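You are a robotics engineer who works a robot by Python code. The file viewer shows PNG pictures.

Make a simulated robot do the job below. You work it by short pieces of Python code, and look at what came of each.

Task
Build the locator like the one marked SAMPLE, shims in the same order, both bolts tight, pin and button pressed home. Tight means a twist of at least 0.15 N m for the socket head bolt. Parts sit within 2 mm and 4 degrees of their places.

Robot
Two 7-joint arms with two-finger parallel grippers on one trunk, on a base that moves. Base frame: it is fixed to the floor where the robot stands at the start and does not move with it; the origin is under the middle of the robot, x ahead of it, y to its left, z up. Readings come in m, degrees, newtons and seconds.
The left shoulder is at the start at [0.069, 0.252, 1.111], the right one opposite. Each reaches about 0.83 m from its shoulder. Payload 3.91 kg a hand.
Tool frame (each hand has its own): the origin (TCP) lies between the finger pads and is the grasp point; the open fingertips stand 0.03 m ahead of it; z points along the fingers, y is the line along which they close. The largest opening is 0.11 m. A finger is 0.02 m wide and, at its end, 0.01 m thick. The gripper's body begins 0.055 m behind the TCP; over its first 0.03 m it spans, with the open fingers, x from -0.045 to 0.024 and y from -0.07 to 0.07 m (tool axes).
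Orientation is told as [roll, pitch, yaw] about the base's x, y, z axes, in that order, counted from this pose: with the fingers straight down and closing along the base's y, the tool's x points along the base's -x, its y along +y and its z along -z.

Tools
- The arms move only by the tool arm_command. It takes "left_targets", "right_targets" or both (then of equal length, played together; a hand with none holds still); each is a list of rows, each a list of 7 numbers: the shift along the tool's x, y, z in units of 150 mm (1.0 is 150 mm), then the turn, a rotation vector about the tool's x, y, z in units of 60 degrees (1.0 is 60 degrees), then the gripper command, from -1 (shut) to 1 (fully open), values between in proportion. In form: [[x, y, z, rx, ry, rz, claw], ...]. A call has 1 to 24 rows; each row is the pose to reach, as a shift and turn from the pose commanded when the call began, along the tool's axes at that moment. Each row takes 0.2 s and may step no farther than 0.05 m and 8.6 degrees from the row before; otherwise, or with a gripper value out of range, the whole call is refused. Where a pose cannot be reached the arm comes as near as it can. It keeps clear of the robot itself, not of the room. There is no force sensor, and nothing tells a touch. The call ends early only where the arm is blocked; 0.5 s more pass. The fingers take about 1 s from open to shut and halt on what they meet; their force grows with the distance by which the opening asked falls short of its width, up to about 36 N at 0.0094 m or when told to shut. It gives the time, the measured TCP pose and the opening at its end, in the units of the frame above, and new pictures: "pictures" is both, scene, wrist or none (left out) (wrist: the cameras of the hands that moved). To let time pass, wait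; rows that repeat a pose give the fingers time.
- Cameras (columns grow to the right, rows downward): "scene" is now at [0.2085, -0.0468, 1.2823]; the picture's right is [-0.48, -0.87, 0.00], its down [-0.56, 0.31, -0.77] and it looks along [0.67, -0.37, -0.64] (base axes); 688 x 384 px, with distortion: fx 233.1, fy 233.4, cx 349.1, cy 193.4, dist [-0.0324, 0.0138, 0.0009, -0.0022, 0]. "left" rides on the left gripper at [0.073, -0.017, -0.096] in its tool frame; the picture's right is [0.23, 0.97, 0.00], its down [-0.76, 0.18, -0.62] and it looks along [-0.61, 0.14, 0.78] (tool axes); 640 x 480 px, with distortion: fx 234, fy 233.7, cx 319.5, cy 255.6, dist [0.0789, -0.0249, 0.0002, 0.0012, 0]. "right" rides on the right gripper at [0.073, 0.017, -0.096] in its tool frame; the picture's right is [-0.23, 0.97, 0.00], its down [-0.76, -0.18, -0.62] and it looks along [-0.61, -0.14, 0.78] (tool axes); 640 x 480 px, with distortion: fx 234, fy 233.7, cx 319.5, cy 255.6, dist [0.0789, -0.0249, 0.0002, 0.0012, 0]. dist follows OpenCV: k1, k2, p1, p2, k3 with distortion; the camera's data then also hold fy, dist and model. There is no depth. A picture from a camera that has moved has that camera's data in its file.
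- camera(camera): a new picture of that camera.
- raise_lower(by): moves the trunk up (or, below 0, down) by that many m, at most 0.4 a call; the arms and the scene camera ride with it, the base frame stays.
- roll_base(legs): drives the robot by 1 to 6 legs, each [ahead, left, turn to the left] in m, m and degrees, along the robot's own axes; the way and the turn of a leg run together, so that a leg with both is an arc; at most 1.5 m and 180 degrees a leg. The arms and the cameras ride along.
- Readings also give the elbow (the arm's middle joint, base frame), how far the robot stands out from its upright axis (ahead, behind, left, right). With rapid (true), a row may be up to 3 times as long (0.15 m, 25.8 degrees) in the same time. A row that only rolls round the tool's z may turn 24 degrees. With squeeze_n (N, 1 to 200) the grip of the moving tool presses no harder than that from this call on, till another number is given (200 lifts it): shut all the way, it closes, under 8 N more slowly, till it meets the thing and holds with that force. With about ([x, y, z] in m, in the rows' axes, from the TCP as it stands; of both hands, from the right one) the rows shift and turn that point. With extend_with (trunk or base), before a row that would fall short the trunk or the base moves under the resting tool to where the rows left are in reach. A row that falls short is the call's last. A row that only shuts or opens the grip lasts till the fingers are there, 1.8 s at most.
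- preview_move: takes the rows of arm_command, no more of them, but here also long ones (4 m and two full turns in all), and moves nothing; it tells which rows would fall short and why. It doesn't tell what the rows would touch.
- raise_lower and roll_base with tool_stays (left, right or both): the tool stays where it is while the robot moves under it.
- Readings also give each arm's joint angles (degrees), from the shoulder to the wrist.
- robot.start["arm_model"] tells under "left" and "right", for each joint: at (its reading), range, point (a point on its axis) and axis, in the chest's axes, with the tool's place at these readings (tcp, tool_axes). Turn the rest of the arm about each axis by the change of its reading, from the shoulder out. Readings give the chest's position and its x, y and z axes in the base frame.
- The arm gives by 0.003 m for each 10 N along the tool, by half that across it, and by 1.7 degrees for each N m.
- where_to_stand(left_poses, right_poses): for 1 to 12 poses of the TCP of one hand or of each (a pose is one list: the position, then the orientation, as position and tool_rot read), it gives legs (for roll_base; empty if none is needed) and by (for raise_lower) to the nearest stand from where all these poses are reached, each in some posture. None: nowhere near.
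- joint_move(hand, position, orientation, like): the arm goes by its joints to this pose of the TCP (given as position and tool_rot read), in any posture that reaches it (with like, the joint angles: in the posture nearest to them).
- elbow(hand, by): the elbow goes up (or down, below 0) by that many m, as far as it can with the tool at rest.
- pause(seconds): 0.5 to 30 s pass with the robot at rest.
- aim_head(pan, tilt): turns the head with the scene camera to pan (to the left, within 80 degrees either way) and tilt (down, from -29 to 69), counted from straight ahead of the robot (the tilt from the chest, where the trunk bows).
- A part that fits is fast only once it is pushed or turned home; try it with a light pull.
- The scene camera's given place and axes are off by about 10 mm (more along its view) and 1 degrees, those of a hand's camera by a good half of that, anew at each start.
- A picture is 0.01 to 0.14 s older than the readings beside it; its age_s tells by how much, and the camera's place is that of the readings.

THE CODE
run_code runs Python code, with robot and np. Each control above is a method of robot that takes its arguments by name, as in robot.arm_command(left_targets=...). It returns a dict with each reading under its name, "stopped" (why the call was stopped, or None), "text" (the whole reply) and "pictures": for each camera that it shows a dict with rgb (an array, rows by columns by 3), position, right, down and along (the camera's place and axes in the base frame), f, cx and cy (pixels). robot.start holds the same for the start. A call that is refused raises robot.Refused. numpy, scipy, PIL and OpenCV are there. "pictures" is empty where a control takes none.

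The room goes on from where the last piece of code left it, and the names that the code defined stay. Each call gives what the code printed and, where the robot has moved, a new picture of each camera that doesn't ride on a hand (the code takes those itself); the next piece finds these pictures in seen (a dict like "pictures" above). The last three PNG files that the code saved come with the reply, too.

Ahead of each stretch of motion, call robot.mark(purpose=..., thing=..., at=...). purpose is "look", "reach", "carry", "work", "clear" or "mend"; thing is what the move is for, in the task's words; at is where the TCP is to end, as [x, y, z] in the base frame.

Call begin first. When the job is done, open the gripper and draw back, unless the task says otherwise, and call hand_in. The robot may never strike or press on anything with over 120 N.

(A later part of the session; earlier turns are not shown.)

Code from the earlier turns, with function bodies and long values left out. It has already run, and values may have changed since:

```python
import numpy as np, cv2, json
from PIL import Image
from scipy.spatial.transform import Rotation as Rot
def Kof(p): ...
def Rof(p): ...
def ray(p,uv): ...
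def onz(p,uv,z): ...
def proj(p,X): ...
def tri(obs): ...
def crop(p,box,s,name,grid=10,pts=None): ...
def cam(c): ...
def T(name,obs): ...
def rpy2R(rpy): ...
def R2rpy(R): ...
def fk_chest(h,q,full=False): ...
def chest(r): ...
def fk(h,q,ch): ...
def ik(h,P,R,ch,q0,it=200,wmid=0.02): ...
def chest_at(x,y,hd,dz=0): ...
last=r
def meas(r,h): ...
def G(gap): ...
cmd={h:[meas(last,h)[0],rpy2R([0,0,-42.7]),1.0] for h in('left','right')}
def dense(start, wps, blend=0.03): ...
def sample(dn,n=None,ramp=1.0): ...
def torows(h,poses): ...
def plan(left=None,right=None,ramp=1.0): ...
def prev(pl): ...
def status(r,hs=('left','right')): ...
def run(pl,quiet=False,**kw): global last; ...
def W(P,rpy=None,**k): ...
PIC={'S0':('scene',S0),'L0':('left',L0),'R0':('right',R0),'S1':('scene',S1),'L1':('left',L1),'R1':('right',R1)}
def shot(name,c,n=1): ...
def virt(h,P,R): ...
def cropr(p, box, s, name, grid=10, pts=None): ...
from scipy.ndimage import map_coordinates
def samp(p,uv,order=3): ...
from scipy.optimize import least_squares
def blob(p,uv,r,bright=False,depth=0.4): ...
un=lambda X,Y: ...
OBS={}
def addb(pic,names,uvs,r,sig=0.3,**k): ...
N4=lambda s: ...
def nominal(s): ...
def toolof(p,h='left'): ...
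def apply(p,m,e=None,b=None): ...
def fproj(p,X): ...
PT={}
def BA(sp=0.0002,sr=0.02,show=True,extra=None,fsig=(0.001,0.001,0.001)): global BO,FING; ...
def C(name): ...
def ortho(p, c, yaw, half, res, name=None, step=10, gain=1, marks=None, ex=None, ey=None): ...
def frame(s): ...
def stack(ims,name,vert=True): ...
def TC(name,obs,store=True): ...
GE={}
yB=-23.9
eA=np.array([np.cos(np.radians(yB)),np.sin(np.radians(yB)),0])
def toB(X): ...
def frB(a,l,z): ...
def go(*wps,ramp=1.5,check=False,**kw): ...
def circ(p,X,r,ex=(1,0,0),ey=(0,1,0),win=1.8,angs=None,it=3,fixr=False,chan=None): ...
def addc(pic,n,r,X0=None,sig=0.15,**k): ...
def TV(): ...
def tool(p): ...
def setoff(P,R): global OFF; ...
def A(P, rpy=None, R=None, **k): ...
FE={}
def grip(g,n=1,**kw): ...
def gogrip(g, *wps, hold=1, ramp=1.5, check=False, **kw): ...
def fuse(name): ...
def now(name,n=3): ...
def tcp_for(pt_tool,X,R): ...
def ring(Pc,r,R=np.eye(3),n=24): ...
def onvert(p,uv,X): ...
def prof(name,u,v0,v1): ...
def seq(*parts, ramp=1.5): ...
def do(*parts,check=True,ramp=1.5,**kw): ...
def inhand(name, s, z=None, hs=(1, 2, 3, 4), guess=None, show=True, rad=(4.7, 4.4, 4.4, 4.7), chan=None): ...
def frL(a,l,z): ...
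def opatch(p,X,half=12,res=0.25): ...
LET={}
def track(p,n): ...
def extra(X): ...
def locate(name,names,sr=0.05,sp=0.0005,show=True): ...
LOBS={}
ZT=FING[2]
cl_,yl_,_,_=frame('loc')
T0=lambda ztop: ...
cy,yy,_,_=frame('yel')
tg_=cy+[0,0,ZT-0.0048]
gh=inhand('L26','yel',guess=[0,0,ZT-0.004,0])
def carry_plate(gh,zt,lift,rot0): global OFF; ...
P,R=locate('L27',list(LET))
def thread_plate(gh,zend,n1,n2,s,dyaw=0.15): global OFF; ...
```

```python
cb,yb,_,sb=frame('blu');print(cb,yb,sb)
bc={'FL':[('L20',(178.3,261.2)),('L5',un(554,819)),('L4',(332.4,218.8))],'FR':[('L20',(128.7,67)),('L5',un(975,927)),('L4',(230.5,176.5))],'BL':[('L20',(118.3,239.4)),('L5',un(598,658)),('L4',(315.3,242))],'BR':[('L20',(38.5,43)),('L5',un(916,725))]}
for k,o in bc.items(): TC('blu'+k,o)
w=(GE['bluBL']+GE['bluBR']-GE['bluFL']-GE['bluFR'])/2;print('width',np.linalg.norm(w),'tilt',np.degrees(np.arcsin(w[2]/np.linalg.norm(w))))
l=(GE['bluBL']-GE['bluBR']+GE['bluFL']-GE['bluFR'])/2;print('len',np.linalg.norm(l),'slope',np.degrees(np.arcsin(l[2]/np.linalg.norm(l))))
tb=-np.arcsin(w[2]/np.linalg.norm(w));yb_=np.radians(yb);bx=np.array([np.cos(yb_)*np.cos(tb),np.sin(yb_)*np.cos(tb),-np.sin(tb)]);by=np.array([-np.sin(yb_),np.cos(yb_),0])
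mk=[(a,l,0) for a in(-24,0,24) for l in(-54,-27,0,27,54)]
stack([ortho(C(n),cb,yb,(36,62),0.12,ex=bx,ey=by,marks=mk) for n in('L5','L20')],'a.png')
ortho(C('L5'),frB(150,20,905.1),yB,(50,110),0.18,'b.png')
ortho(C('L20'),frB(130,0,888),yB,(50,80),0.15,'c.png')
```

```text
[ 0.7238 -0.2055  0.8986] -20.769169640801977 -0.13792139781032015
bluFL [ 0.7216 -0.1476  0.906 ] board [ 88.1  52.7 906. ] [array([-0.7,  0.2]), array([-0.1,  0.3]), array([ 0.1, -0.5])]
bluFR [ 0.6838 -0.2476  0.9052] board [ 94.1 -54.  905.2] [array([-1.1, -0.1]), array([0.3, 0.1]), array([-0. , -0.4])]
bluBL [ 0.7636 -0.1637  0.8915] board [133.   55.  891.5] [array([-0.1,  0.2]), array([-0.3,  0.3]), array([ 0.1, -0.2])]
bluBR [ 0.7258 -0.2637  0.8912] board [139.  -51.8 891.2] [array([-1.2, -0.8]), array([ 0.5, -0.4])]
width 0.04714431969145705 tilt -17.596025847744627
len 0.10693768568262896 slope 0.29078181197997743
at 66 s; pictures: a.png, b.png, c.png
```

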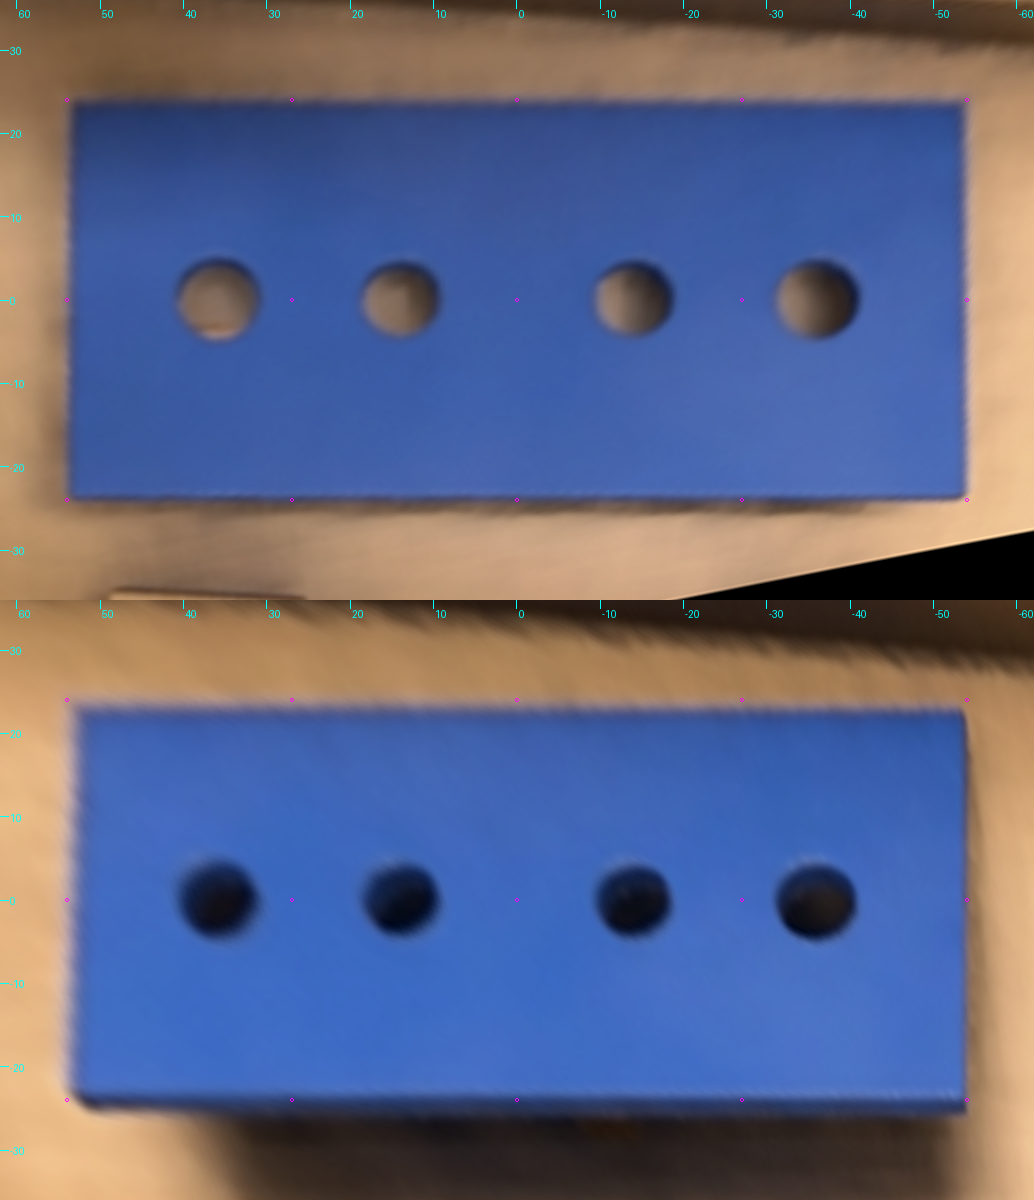

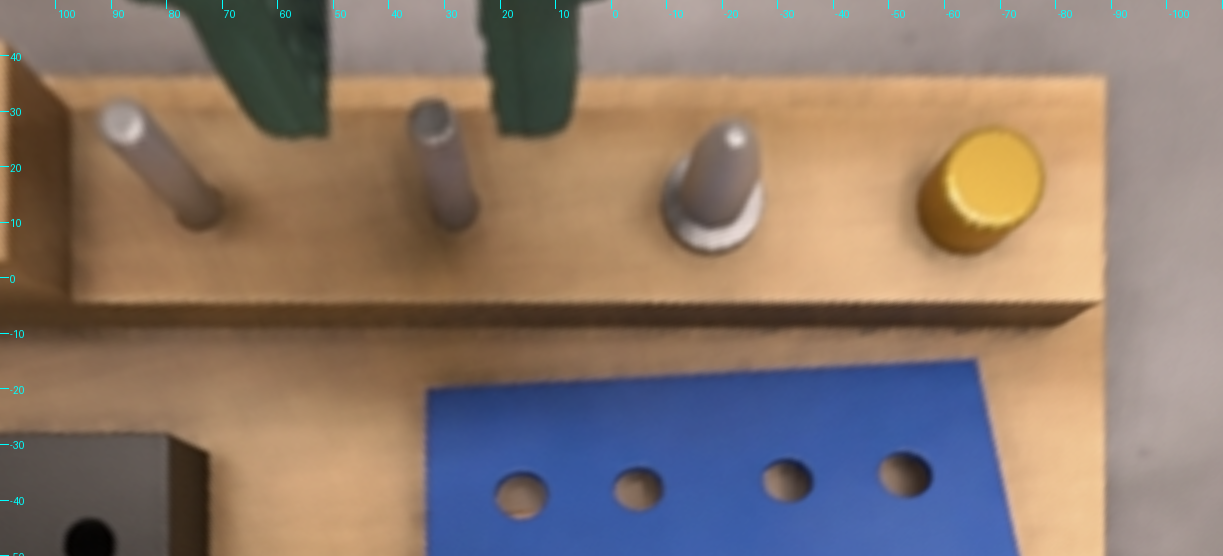

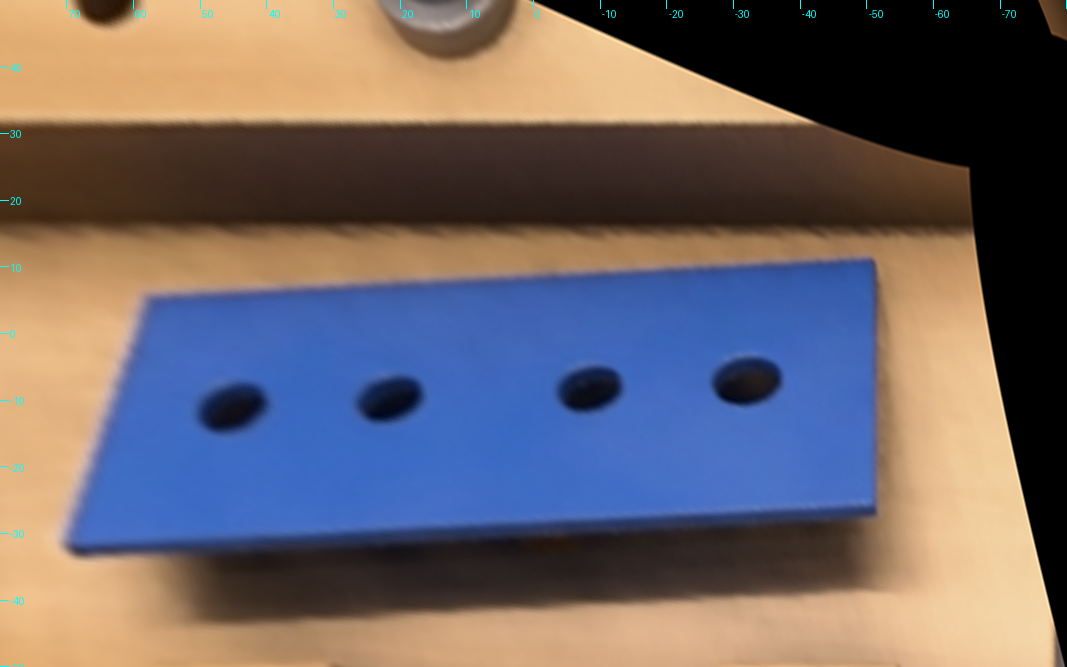

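```python
tb=np.radians(18);bx=np.array([np.cos(yb_)*np.cos(tb),np.sin(yb_)*np.cos(tb),-np.sin(tb)]);bn=np.cross(bx,by)
for n in N4('blu'): FE[n]=(FE[n][0],FE[n][1],(bx,by))
Rb=np.stack([-bx,by,-bn],1);rb=R2rpy(Rb);print(rb,bn)
c=cmd['left'][0];hov=cb+bn*(ZT+0.013)
wps=[W(c+[0,0,0.058],v=0.025,b=0.02),W(cb+bn*0.085+[-0.01,-0.01,0],[0,16,yb+2],g=1.0,b=0.03),dict(P=hov,R=Rb,v=0.018)]
r=prev(plan(left=wps));print(ik('left',hov,Rb,chest(last),last['left_joint angles']))
```

```text
[  0.      18.     -20.7692] [ 0.2889 -0.1096  0.9511]
19 rows: every row is in reach
(array([ 124.3959,   53.8466,  -96.8737,   73.6194,  -74.2299,  101.8337, -137.5597]), np.float64(1.2203072739196407e-16))
at 66 s; pictures: scene
```

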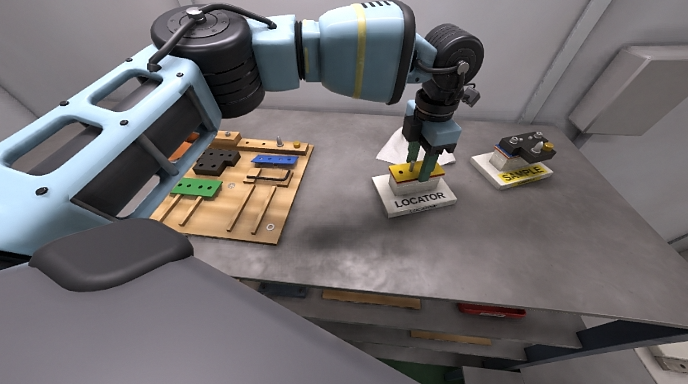

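```python
robot.mark(purpose='clear',thing='yellow shim',at=[c[0],c[1],1.03])
do([W(c+[0,0,0.0025],v=0.005)],('g',G(0.054)),ramp=0.5,check=False)
robot.mark(purpose='reach',thing='blue shim',at=list(cb+bn*(ZT-0.004)))
go(*wps)
now('L30',4);P,R=locate('L30',N4('blu')+N4('blk')+['tg2']);print('shim centre in tool',R.T@(cb-P));setoff(P,R)
gh=inhand('L30','blu',guess=[*(R.T@(cb-P)),np.pi/2],hs=(1,2,3,4),rad=(4.7,4.4,4.4,4.7))
Image.fromarray(PIC['L30'][1]['rgb']).rotate(180).resize((1280,960),Image.BICUBIC).save('a.png')
```

```text
left t=66.4 P=[ 0.5399 -0.4935  0.9731] rot=[0.0, -0.1, 87.3] gap=0.0544 dP(mm)=[-0.3  1.   0.3] dR=[ 0.01 -0.    0.3 ] q=[131.5, 14.9, -100.3, 73.8, -76.5, 86.7, 7.2]
left t=70.7 P=[ 0.7358 -0.2081  0.9381] rot=[-0.2, 17.9, -20.4] gap=0.1077 dP(mm)=[-0.2  2.  -0.6] dR=[-0.21 -0.03  0.43] q=[122.1, 54.5, -92.7, 74.1, -76.0, 103.2, -136.7]
L30 tcp-cam mm [ 0.1   1.79 -1.11] [-0.04  0.05 -0.02]
L30 ['blu1', 'blu2', 'blu4', 'blk1', 'blk2', 'blk3', 'blk4', 'tg2'] rms px 0.14 corr mm [ 0.22 -0.19  0.07] [-0.03  0.01  0.02] tool [ 0.7356 -0.2091  0.9376] [ -0.26  17.87 -20.4 ]
shim centre in tool [-0.0003 -0.0005  0.041 ]
offset cmd-actual mm [ 0.42 -0.97  1.06] [ 0.28  0.04 -0.45]
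1 8.82 0.15; 2 8.03 0.22; 3 7.63 0.16; 4 8.5 0.14; 
in hand mm [-0.59 -0.41 41.74] turn 90.29 rms px 0.067
at 71 s; pictures: scene, a.png
```

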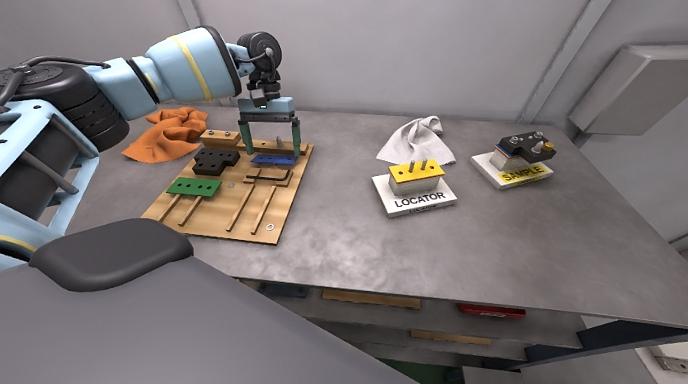

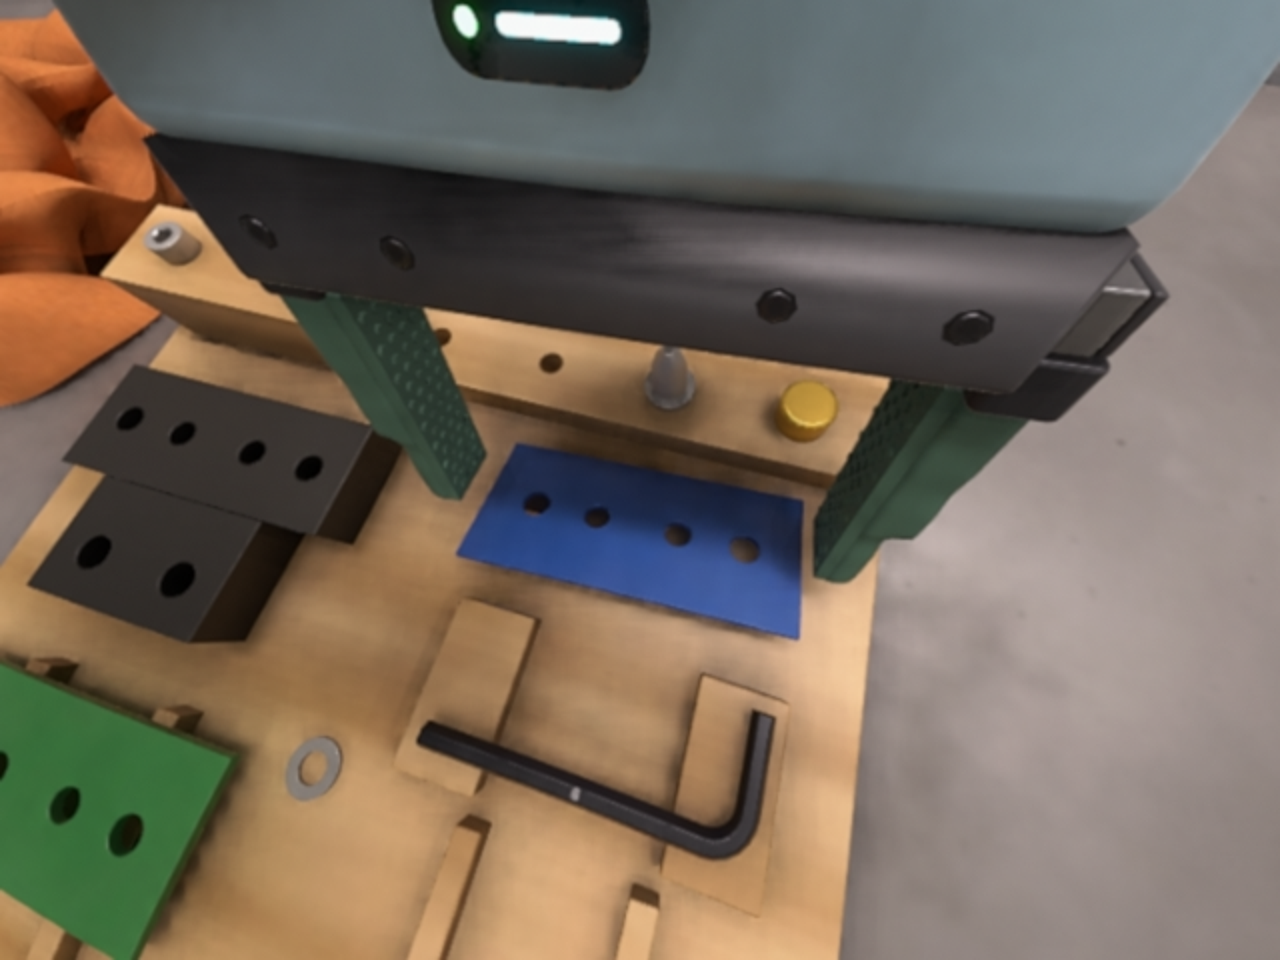

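```python
pl=seq([A(cb+bn*(ZT+0.003),R=Rb,v=0.004)])
rows=pl['left'];rows=[(P_,R_,G(0.101) if i<2 else 1.0) for i,(P_,R_,g_) in enumerate(rows)]+[(rows[-1][0],rows[-1][1],1.0)]
print(len(rows));run({'left':rows})
now('L31',4);P,R=locate('L31',N4('blu')+N4('blk')+['tg2']);print('shim centre in tool',R.T@(cb-P));setoff(P,R)
gh=inhand('L31','blu',guess=[*(R.T@(cb-P)),np.pi/2],hs=(1,2,3,4),rad=(4.5,4.2,4.2,4.5))
cropr(PIC['L31'][1],(210,150,440,285),5.5,'a.png')
```

```text
5
left t=71.8 P=[ 0.7315 -0.2102  0.9286] rot=[0.3, 17.8, -20.8] gap=0.1097 dP(mm)=[-2.  -0.2 -1.6] dR=[-0.09 -0.32  0.33] q=[121.2, 54.5, -93.0, 75.0, -76.6, 102.4, -136.5]
L31 tcp-cam mm [ 1.24 -0.68 -0.99] [-0.   -0.03 -0.  ]
L31 ['blu3', 'blk1', 'blk2', 'blk3', 'blk4', 'tg2'] rms px 0.1 corr mm [0.29 0.14 0.46] [0.   0.01 0.03] tool [ 0.7323 -0.2099  0.9284] [  0.3   17.83 -20.77]
shim centre in tool [-0.0001  0.0009  0.0313]
offset cmd-actual mm [ 1.21 -0.11  1.84] [ 0.08  0.3  -0.36]
1 8.79 0.22; 2 7.9 0.2; 3 7.81 0.27; 4 8.2 0.21; 
in hand mm [-0.54  0.97 32.48] turn 89.66 rms px 0.025
at 72 s; pictures: scene, a.png
```

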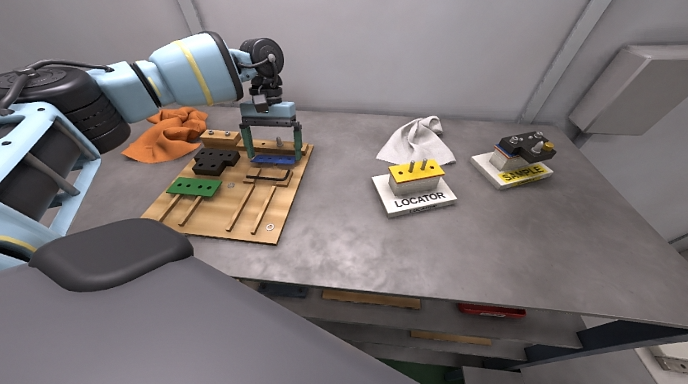

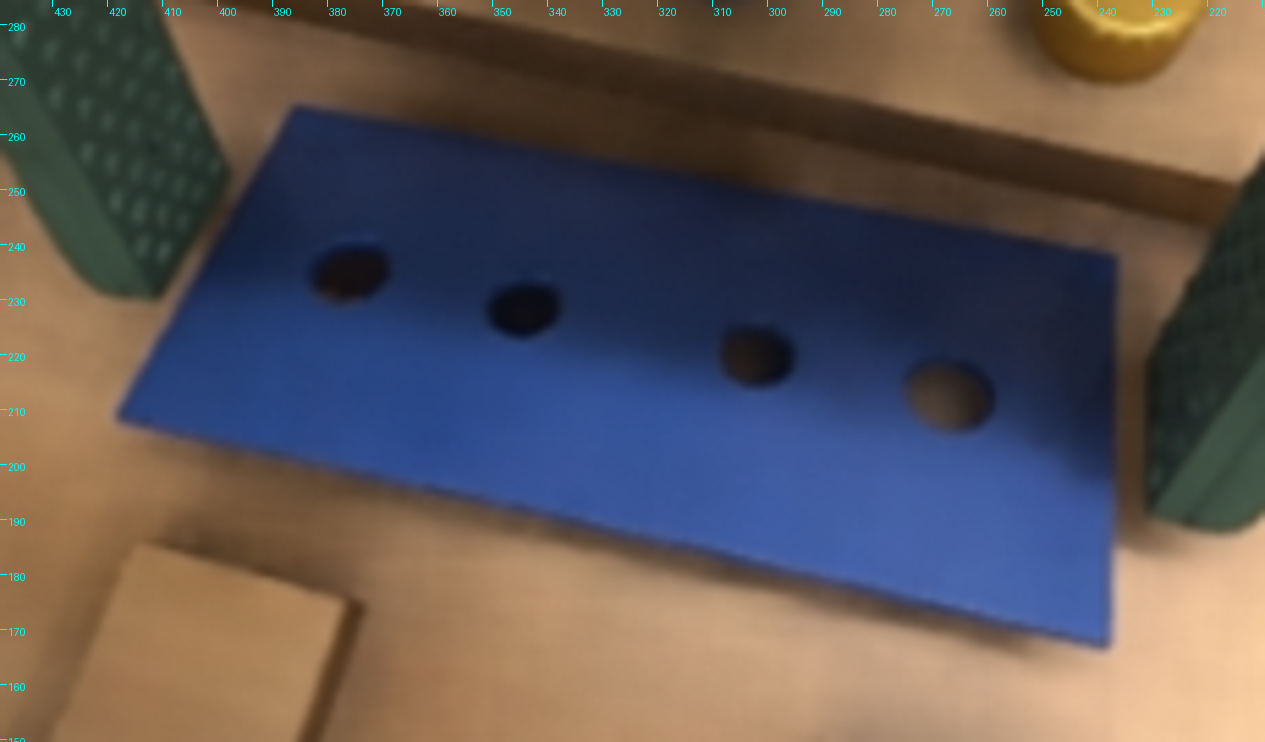

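```python
def rel(dt,v=0.003,**k):
    c=cmd['left'];return W(c[0]+c[1]@(np.array(dt,float)*1e-3),v=v,**k)
go(rel([0,0.95,1.2],v=0.002),ramp=0.5)
now('L32',4);P,R=locate('L32',N4('blu')+N4('blk')+['tg2']);t=R.T@(cb-P);print('shim centre in tool',t)
if abs(t[1])<0.0005:
    go(rel([0,t[1]*1e3,1.0],v=0.002,b=0),rel([0,t[1]*1e3,(t[2]-ZT)*1e3+4.5],v=0.003),ramp=1)
    now('L33',4);P,R=locate('L33',N4('blk')+['tg2','grn4','grn3']);t=R.T@(cb-P);print('shim centre in tool',t)
    gh=inhand('L33','blu',guess=[*t,np.pi/2],hs=(1,2,3,4),rad=(4.5,4.2,4.2,4.5))
    cropr(PIC['L33'][1],(210,150,440,285),5.5,'a.png')
```

```text
left t=72.5 P=[ 0.7328 -0.208   0.9277] rot=[0.3, 17.8, -20.8] gap=0.1097 dP(mm)=[-0.7  0.9 -1.4] dR=[-0.09 -0.32  0.33] q=[121.1, 54.6, -92.9, 75.0, -76.6, 102.3, -136.7]
L32 tcp-cam mm [0.61 1.21 0.74] [ 0.04 -0.01  0.  ]
L32 ['blk1', 'blk2', 'blk3', 'blk4', 'tg2'] rms px 0.06 corr mm [-0.41 -0.02 -0.51] [-0.02  0.04 -0.01] tool [ 0.7325 -0.2088  0.9274] [  0.29  17.84 -20.82]
shim centre in tool [-0.     -0.0001  0.0303]
left t=73.5 P=[ 0.7306 -0.2066  0.9231] rot=[0.3, 17.8, -20.8] gap=0.1097 dP(mm)=[-1.2  1.8 -0.7] dR=[-0.09 -0.32  0.33] q=[120.5, 55.0, -93.0, 75.7, -76.8, 101.8, -136.5]
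L33 tcp-cam mm [0.94 1.05 0.68] [ 0.09 -0.13  0.06]
L33 ['blk1', 'blk2', 'blk3', 'blk4', 'tg2', 'grn4'] rms px 0.09 corr mm [ 0.02  0.11 -1.29] [-0.01  0.01 -0.03] tool [ 0.7309 -0.2072  0.922 ] [  0.35  17.89 -20.79]
shim centre in tool [-0.0003 -0.001   0.0245]
1 8.62 0.17; 2 7.96 0.18; 3 7.71 0.27; 4 8.29 0.18; 
in hand mm [-0.97 -0.66 25.73] turn 90.07 rms px 0.057999999999999996
at 74 s; pictures: scene, a.png
```

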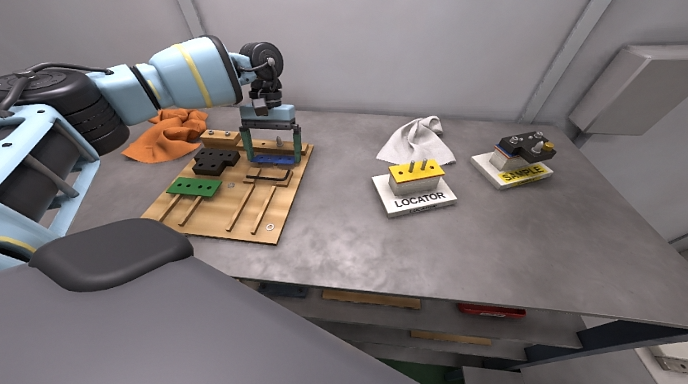

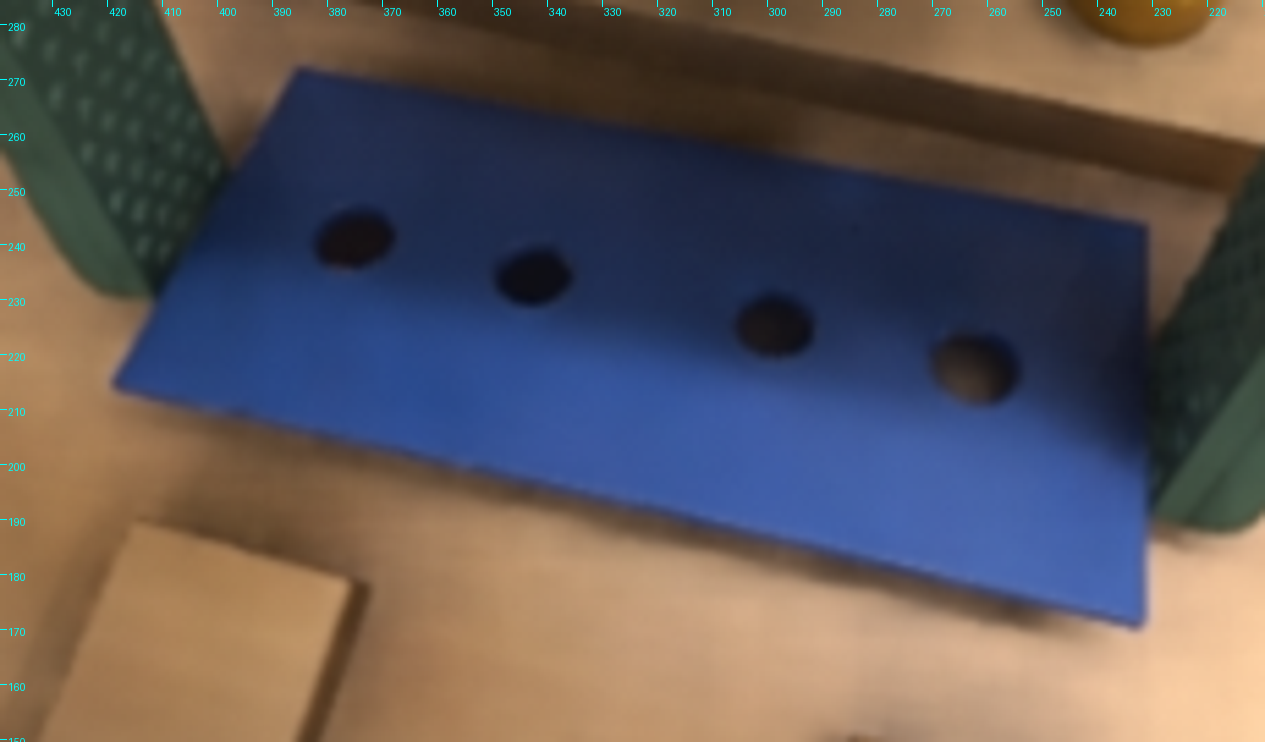

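```python
grip(-1)
now('L34',4)
gh=inhand('L34','blu',guess=[-0.0008,0,0.0255,np.pi/2],hs=(1,2,3,4),rad=(4.5,4.2,4.2,4.5))
def edges_inhand(name,g,along_y=True,hl=54,hw=24,chan=(-1,0,1)):
    # full pose of a held plate in the tool frame from its visible outline
    p=dict(TV());p['rgb']=PIC[name][1]['rgb'];im=p['rgb'].astype(float)@np.array(chan,float)
    v=np.array([g[0],g[1],g[2],0,0,g[3]-np.pi/2])
    S=[((s*hw,l),(s,0)) for s in(1,-1) for l in np.linspace(-48,48,17)]+[((a,s*hl),(0,s)) for s in(1,-1) for a in(-22,-20,-18,16,18,20,22)]
    Q=np.array([[*q,0] for q,n in S])*1e-3;Nn=np.array([[*n,0] for q,n in S],float)
    for it in range(3):
        Rm=Rot.from_rotvec(v[3:]).as_matrix();t=np.arange(-2,2.01,0.05)
        X=v[:3]+(Q[:,None]+Nn[:,None]*t[None,:,None]*1e-3)@Rm.T;uv=fproj(p,X.reshape(-1,3)).reshape(len(S),len(t),2)
        I=map_coordinates(im,[uv[...,1],uv[...,0]],order=3);gr=-np.gradient(I,axis=1);w=np.maximum(gr-0.6*gr.max(1,keepdims=True),0);e=(w*t).sum(1)/(w.sum(1)+1e-9)
        U=fproj(p,v[:3]+(Q+Nn*e[:,None]*1e-3)@Rm.T);D=np.array([ray(p,u)[1] for u in U]);o=p['position']
        def f(w_):
            R_=Rot.from_rotvec(w_[3:6]).as_matrix();n=R_[:,2];X=o+D*(((w_[:3]-o)@n)/(D@n))[:,None];L=(X-w_[:3])@R_
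            return np.r_[(((L-Q)*Nn).sum(1)*1e3-w_[6])/0.1,w_[6]/0.15]
        s=least_squares(f,np.r_[v,0],x_scale=1e-3,loss='soft_l1');v=s.x[:6]
    print('outline: centre mm',(v[:3]*1e3).round(2),'rot deg',np.degrees(v[3:]).round(2),'grow',s.x[6].round(2),'res',np.median(np.abs(s.fun)).round(2)*0.1);return v
vh=edges_inhand('L34',gh)
```

```text
left t=74.4 P=[ 0.7305 -0.2068  0.9231] rot=[0.4, 17.9, -20.7] gap=0.1068 dP(mm)=[-1.3  1.6 -0.7] dR=[ 0.04 -0.26  0.4 ] q=[120.6, 55.0, -93.0, 75.7, -76.8, 101.7, -136.4]
L34 tcp-cam mm [1.03 1.01 0.71] [ 0.01 -0.02 -0.01]
1 8.77 0.2; 2 7.97 0.14; 3 7.83 0.14; 4 8.33 0.2; 
in hand mm [-1.03 -0.02 25.83] turn 90.1 rms px 0.05600000000000001
outline: centre mm [-1.85  0.25 26.66] rot deg [ 0.03 -0.07  0.29] grow 0.52 res 0.046000000000000006
at 74 s; pictures: scene
```

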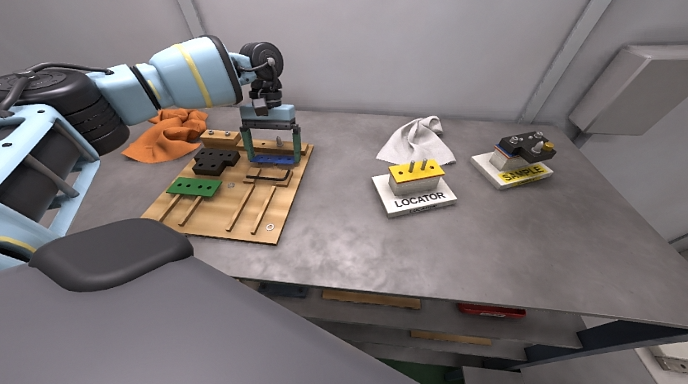

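```python
robot.mark(purpose='carry',thing='blue shim onto the dowels',at=[cl_[0],cl_[1],cl_[2]+0.033])
OFF=[np.array([0.0003,0.0003,0.0005]),Rot.from_rotvec(np.radians([0.2,0.0,0.0])).as_matrix()]
Rg=rpy2R([0,0,yl_+0.1]);Th=tcp_for(np.array([-0.0008,0,0.0255]),[cl_[0],cl_[1],0.9785],Rg);c=cmd['left'][0]
go(W(c+[0.002,-0.001,0.022],v=0.012,b=0.006),W(c+[-0.02,-0.03,0.095],[0,12,-18],b=0.05),A(Th+[0.006,0.008,0.027],R=Rg,b=0.02),A(Th,R=Rg,v=0.012),check=True)
now('L35',4);P,R=locate('L35',list(LET));gh1=inhand('L35','blu',guess=gh,hs=(1,2,3,4));print('locator centre in tool',R.T@(cl_-P));setoff(P,R)
vh=edges_inhand('L35',gh1)
cropr(PIC['L35'][1],(210,120,440,285),5.5,'a.png',pts=fproj(C('L35'),np.vstack([ring(PT[n]+[0,0,0.0313],0.003) for n in('loc2','loc3')])))
```

```text
15 rows: every row is in reach
left t=77.7 P=[ 0.5399 -0.4949  1.0037] rot=[0.0, -0.1, -2.3] gap=0.1068 dP(mm)=[ 0.3 -1.6 -0.8] dR=[-0.2  -0.1   0.15] q=[128.7, 15.0, -91.5, 72.6, -81.3, 93.9, -82.0]
L35 tcp-cam mm [ 1.45 -1.32  0.49] [ 0.11 -0.06  0.01]
L35 ['let0', 'let1', 'let2', 'let3', 'let4', 'let5', 'let6'] rms px 0.02 corr mm [ 0.17  0.15 -0.1 ] [ 0.   -0.01  0.01] tool [ 0.5408 -0.4941  1.0039] [ 0.07 -0.07 -2.29]
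1 9.36 0.12; 2 8.63 0.25; 3 8.47 0.25; 4 7.42 0.34; 
in hand mm [-1.1  -0.01 25.48] turn 90.19 rms px 0.0
locator centre in tool [0.0009 0.0004 0.0644]
offset cmd-actual mm [-1.27  0.86  0.64] [ 0.13  0.07 -0.17]
outline: centre mm [-1.29  0.19 26.1 ] rot deg [ 0.01 -1.39  0.41] grow 0.1 res 0.051000000000000004
at 78 s; pictures: scene, a.png
```

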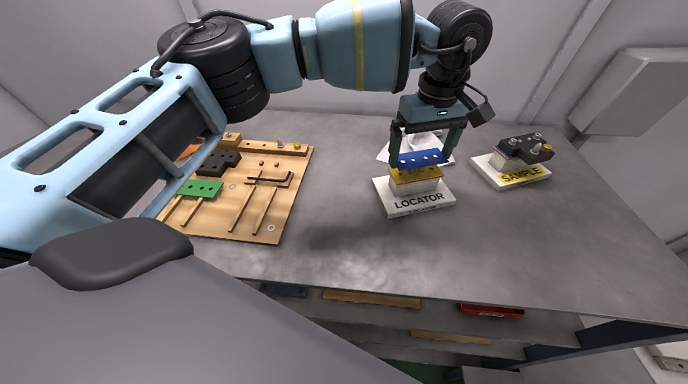

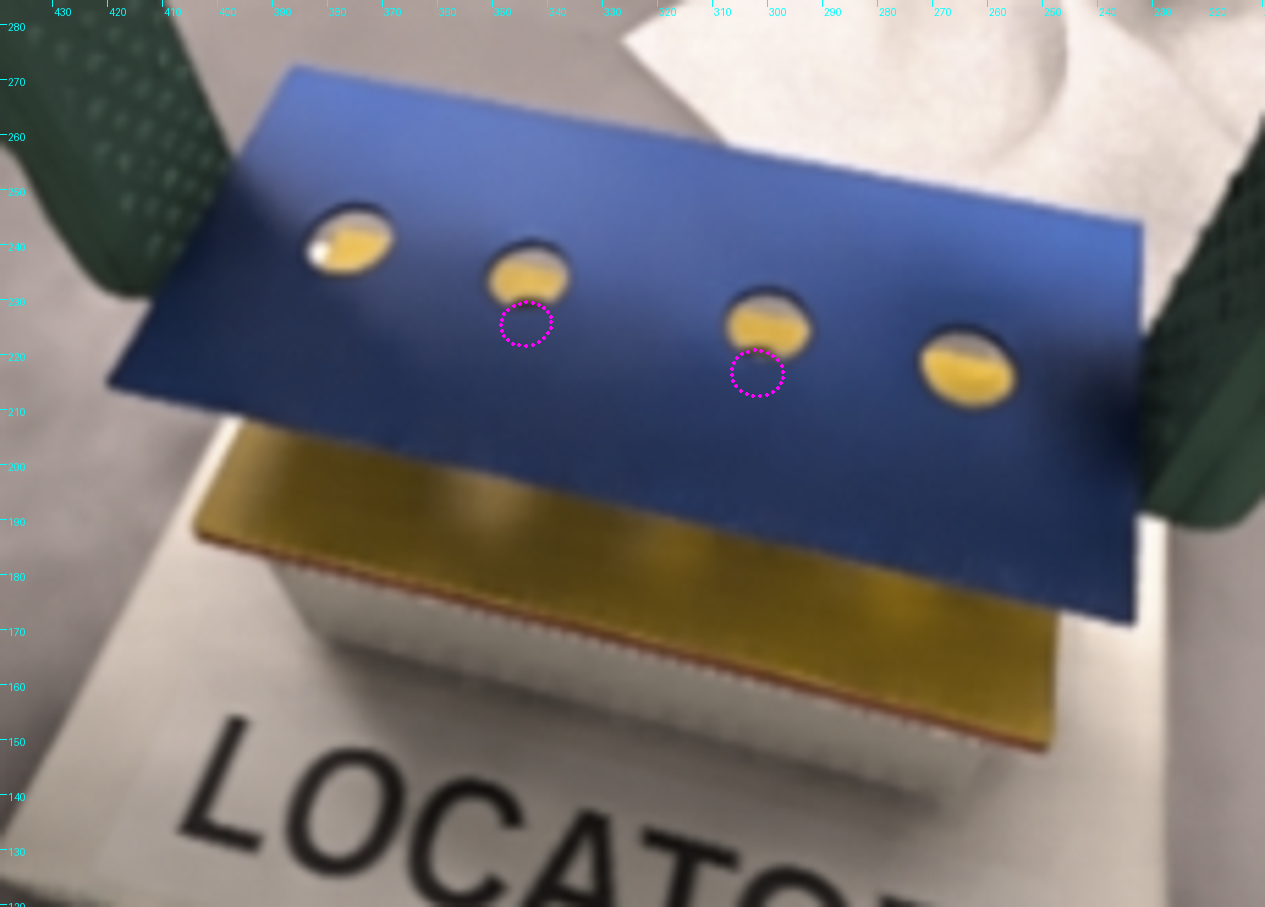

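```python
pt=np.array([-0.00105,0,0.0256]);Rg=rpy2R([0,0,yl_+0.2])
T0=lambda ztop:tcp_for(pt,[cl_[0],cl_[1],ztop],Rg)
go(rel([1.95,0.4,3.5],v=0.002),ramp=1)
now('L36',4);P,R=locate('L36',list(LET));t=R.T@(cl_+[0,0,0.0313]-P);print('dowel tops centre in tool',t);setoff(P,R)
cropr(PIC['L36'][1],(280,200,370,255),12,'a.png',pts=fproj(C('L36'),np.vstack([ring(PT[n]+[0,0,0.0313],0.003) for n in('loc2','loc3')])))
e=(t-pt)*1e3
if np.hypot(e[0],e[1])<0.8:
    go(rel([e[0],e[1],1],v=0.002,b=0),rel([e[0],e[1],10],v=0.003),ramp=1)
    now('L37',3);P,R=locate('L37',list(LET));d=(cmd['left'][0]-P-OFF[0])*1e3;print('lag',d,'centre in tool',R.T@(cl_-P))
    cropr(PIC['L37'][1],(210,120,440,285),5.5,'b.png')
```

```text
left t=79.0 P=[ 0.5387 -0.4916  1.0009] rot=[0.0, -0.1, -2.3] gap=0.1068 dP(mm)=[ 1.1  1.2 -0.1] dR=[-0.2  -0.1   0.15] q=[128.4, 15.3, -91.6, 73.6, -81.5, 93.5, -81.4]
L36 tcp-cam mm [-0.21  0.27 -1.31] [-0.04  0.06  0.04]
L36 ['let0', 'let1', 'let2', 'let3', 'let4', 'let5', 'let6'] rms px 0.03 corr mm [-0.08 -0.57  0.04] [-0.01  0.   -0.02] tool [ 0.5385 -0.4923  1.0003] [-0.04 -0.14 -2.29]
dowel tops centre in tool [-0.0015 -0.0012  0.0295]
offset cmd-actual mm [-0.88 -0.41  0.72] [ 0.24  0.14 -0.16]
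at 79 s; pictures: scene, a.png
```

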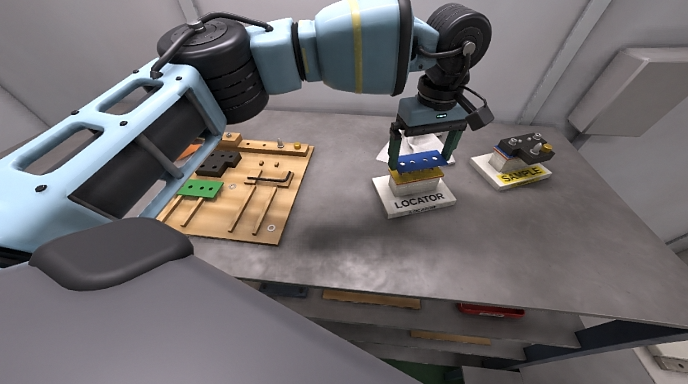

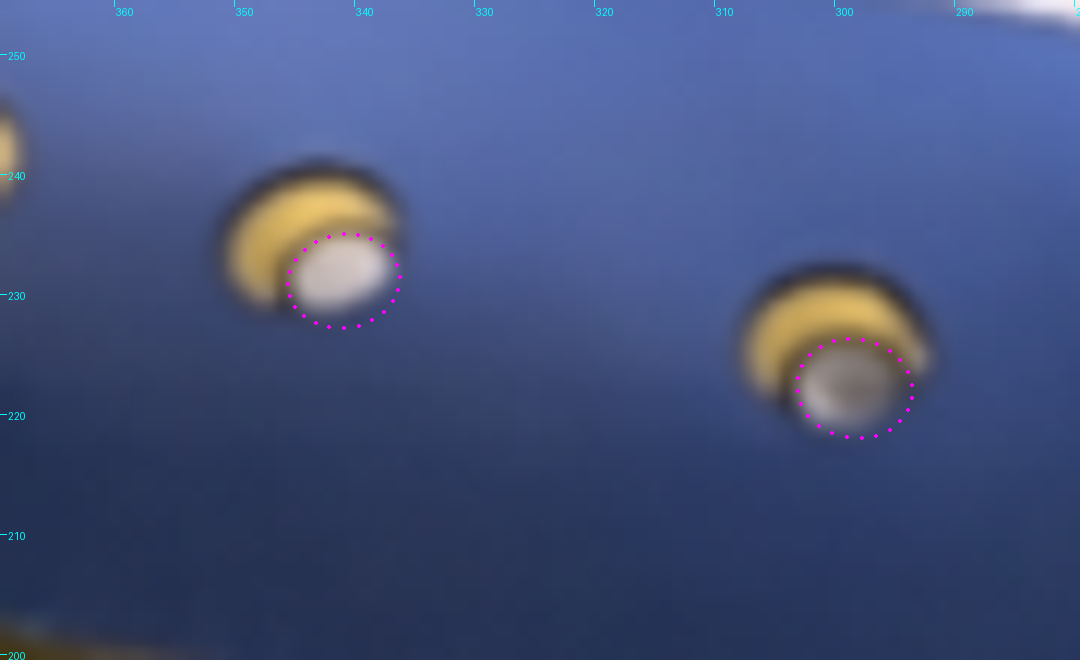

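```python
def servo(name,names,X,pt,tol=0.45,dz=0.5,n=3,gain=1.0,e=None):
    # small corrections until the world point X lies on the tool point pt (x and y only)
    for i in range(n):
        if e is not None and np.hypot(e[0],e[1])<tol: break
        if e is not None: go(rel([gain*e[0],gain*e[1],dz],v=0.002),ramp=0.5,quiet=True)
        now(name,4);P,R=locate(name,names,show=False);t=R.T@(np.array(X)-P);e=(t-pt)*1e3;print('off mm',e.round(2),'rot',R2rpy(R).round(2))
    setoff(P,R) if 'P' in locals() else None
    return e
e=servo('L36b',list(LET),cl_+[0,0,0.0313],pt,e=e,n=2,dz=0.6)
if np.hypot(e[0],e[1])<0.6:
    go(rel([0.5*e[0],0.5*e[1],1],v=0.002,b=0),rel([0.5*e[0],0.5*e[1],9],v=0.003),ramp=1)
    now('L37',3);P,R=locate('L37',list(LET));d=(cmd['left'][0]-P-OFF[0])*1e3;print('lag',d,'centre in tool',R.T@(cl_-P))
    cropr(PIC['L37'][1],(210,120,440,285),5.5,'b.png')
```

```text
L36b tcp-cam mm [ 0.77  0.87 -2.35] [-0.01  0.02 -0.04]
off mm [-0.8  0.9  3.2] rot [ 0.   -0.12 -2.31]
L36b tcp-cam mm [0.1  0.52 0.06] [ 0.11 -0.08 -0.05]
off mm [0.68 0.28 2.82] rot [ 0.08 -0.04 -2.31]
offset cmd-actual mm [-0.75  0.82  0.63] [ 0.12  0.05 -0.15]
at 80 s; pictures: scene
```

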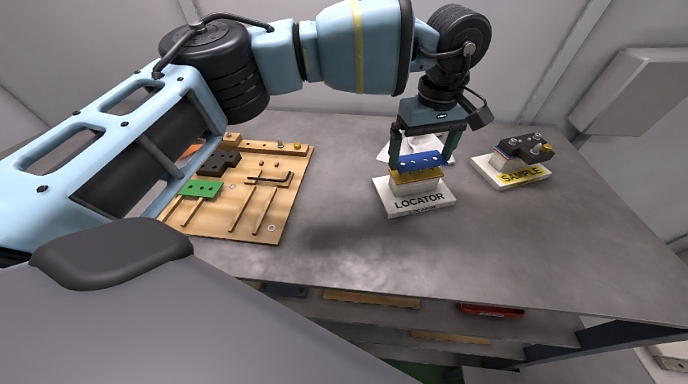

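```python
go(rel([0.3,0.1,1],v=0.002,b=0),rel([0.3,0.1,9],v=0.003),ramp=1)
now('L37',3);P,R=locate('L37',list(LET));d=(cmd['left'][0]-P-OFF[0])*1e3;print('lag',d,'centre in tool',R.T@(cl_-P))
cropr(PIC['L37'][1],(210,120,440,285),5.5,'a.png')
if d[2]>-2:
    go(W([cmd['left'][0][0],cmd['left'][0][1],0.9728],v=0.008))
    now('L38',3);P,R=locate('L38',list(LET));d=(cmd['left'][0]-P-OFF[0])*1e3;print('lag',d,'centre in tool',R.T@(cl_-P))
    cropr(PIC['L38'][1],(210,120,440,285),5.5,'b.png')
```

```text
left t=81.6 P=[ 0.5376 -0.4916  0.9898] rot=[0.0, -0.1, -2.3] gap=0.1068 dP(mm)=[-1.   1.3 -1. ] dR=[-0.2  -0.1   0.15] q=[127.5, 15.4, -92.0, 73.9, -82.1, 92.7, -81.2]
L37 tcp-cam mm [1.99 2.68 0.29] [ 0.06  0.03 -0.09]
L37 ['let0', 'let1', 'let2', 'let3', 'let4', 'let5', 'let6'] rms px 0.03 corr mm [ 0.13  0.01 -0.03] [-0.   -0.    0.02] tool [ 0.5387 -0.493   0.9899] [ 0.04 -0.13 -2.34]
lag [ 0.6978 -0.7857  0.2573] centre in tool [-0.0013 -0.0006  0.0505]
left t=82.7 P=[ 0.5384 -0.4933  0.9739] rot=[-0.4, -0.2, -2.1] gap=0.1068 dP(mm)=[-0.2 -0.4  1.1] dR=[-0.61 -0.18  0.35] q=[126.0, 15.7, -92.5, 74.7, -83.3, 90.9, -80.7]
L38 tcp-cam mm [-0.22 -0.17 -0.19] [-0.08 -0.01 -0.11]
L38 ['let0', 'let1', 'let2', 'let3', 'let4', 'let5', 'let6'] rms px 0.04 corr mm [-0.15  0.21  0.26] [ 0.01  0.   -0.02] tool [ 0.5381 -0.493   0.9741] [-0.44 -0.19 -2.19]
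lag [ 1.2119 -0.7305 -1.8885] centre in tool [-0.0018 -0.0002  0.0346]
at 83 s; pictures: scene, a.png, b.png
```

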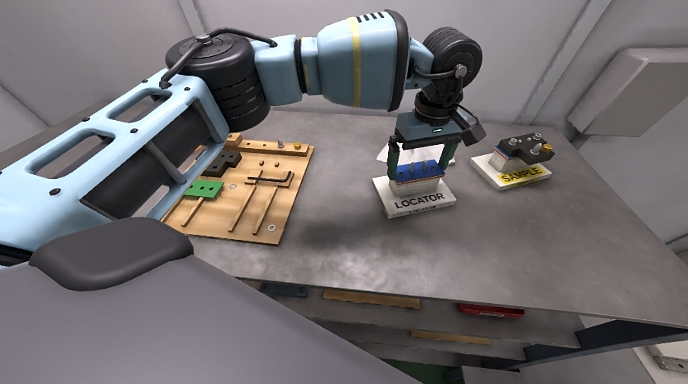

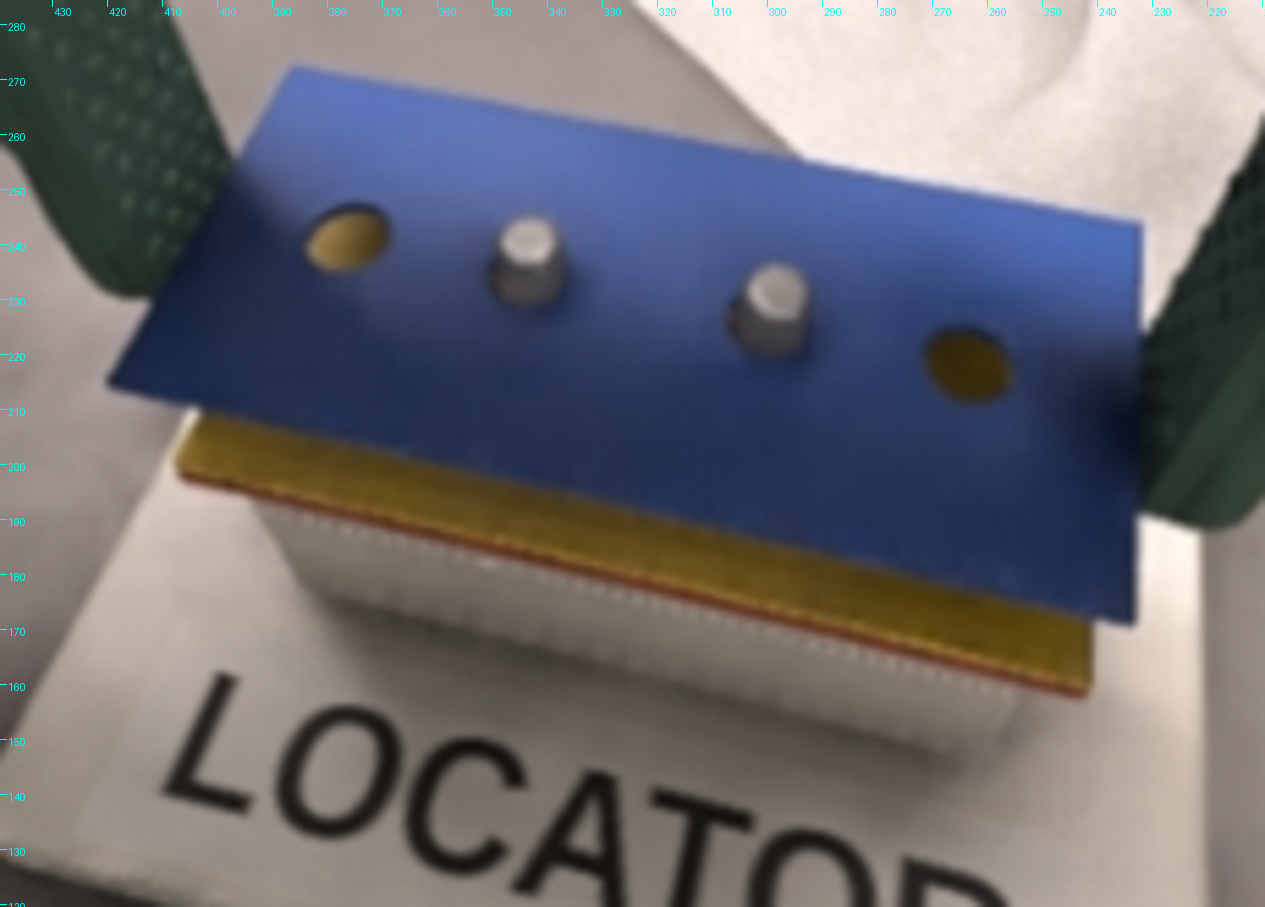

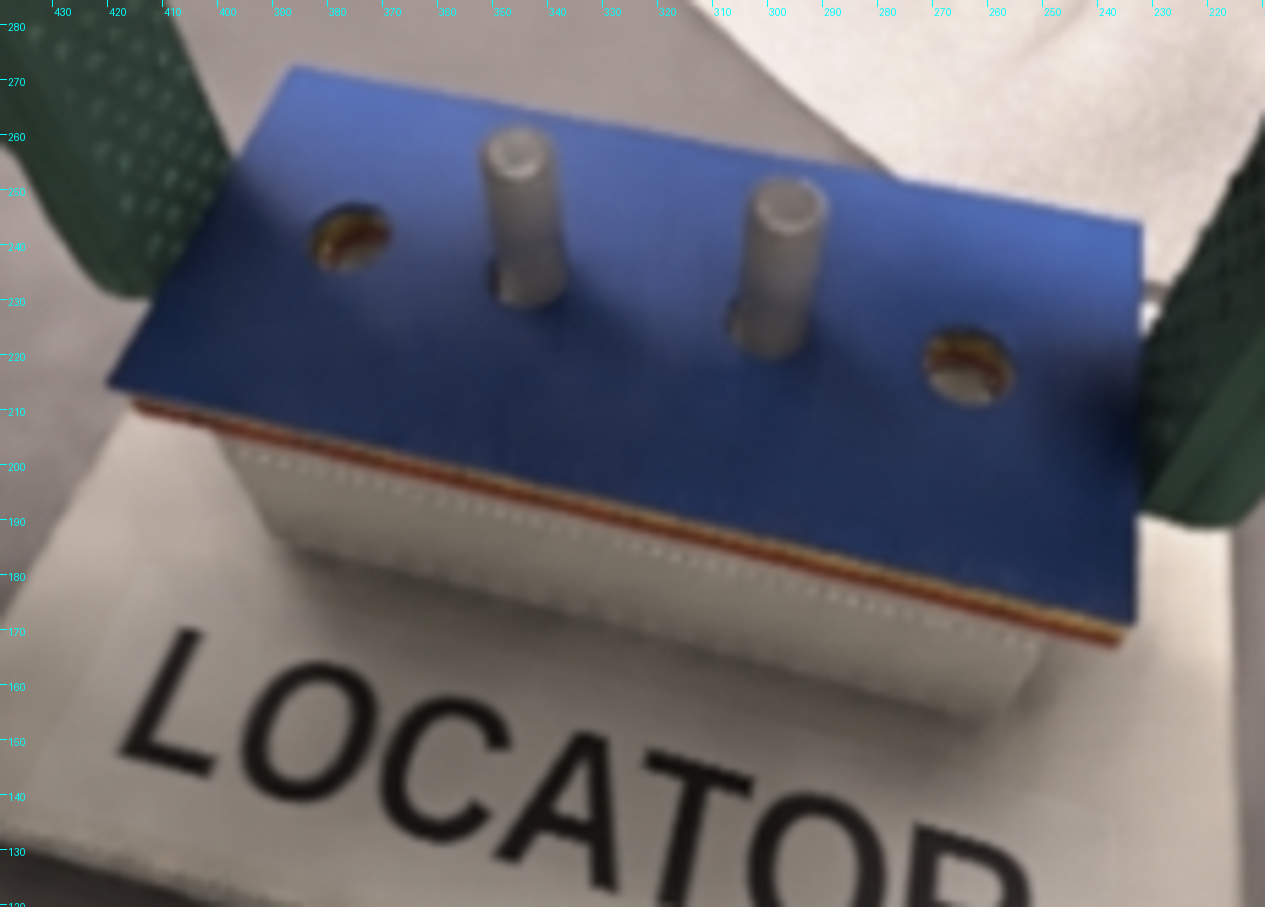

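```python
c=cmd['left'][0];ck,yk,_,_=frame('blk')
robot.mark(purpose='clear',thing='blue shim',at=[c[0],c[1],1.03])
do([W(c+[0,0,0.0015],v=0.005)],('g',1.0),ramp=0.5,check=False)
gk=ck-0.008*eA
robot.mark(purpose='reach',thing='block',at=[gk[0],gk[1],gk[2]+0.016])
go(W(c+[0,0,0.008],v=0.006,b=0.001),W(c+[0,0,0.058],v=0.025,b=0.02),W([gk[0]-0.012,gk[1]-0.02,1.0],[0,0,yk+1],b=0.035),W([gk[0],gk[1],gk[2]+ZT+0.013],[0,0,yk],v=0.018),check=True)
now('L39',4);P,R=locate('L39',N4('blk')+N4('grn')+['tg1','tg2']);print('block centre in tool',R.T@(ck-P));setoff(P,R)
Image.fromarray(PIC['L39'][1]['rgb']).rotate(180).resize((1280,960),Image.BICUBIC).save('a.png')
S39=shot('S39','scene',8);crop(S39,(375,150,460,222),14,'b.png',grid=5)
```

```text
left t=83.6 P=[ 0.538  -0.4923  0.9727] rot=[0.0, -0.4, -2.2] gap=0.11 dP(mm)=[-0.6  0.6 -1.6] dR=[-0.22 -0.4   0.25] q=[126.1, 15.5, -92.6, 74.4, -83.3, 91.3, -80.8]
18 rows: every row is in reach
left t=87.5 P=[ 0.7642 -0.0623  0.949 ] rot=[0.0, 0.1, -23.8] gap=0.11 dP(mm)=[-1.1  0.3 -1.8] dR=[0.04 0.09 0.11] q=[125.2, 81.1, -92.5, 94.2, -88.6, 93.7, -148.2]
L39 tcp-cam mm [ 0.64 -0.03 -0.01] [-0.09  0.11 -0.13]
L39 ['blk1', 'blk2', 'blk3', 'blk4', 'grn1', 'grn2', 'tg1', 'tg2'] rms px 0.1 corr mm [-0.46  0.14  0.42] [ 0.01  0.   -0.1 ] tool [ 0.764  -0.0624  0.9494] [ -0.05   0.03 -23.99]
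block centre in tool [-0.0093  0.0004  0.0408]
offset cmd-actual mm [ 1.27 -0.2   1.39] [ 0.03 -0.05  0.07]
at 88 s; pictures: scene, a.png, b.png
```

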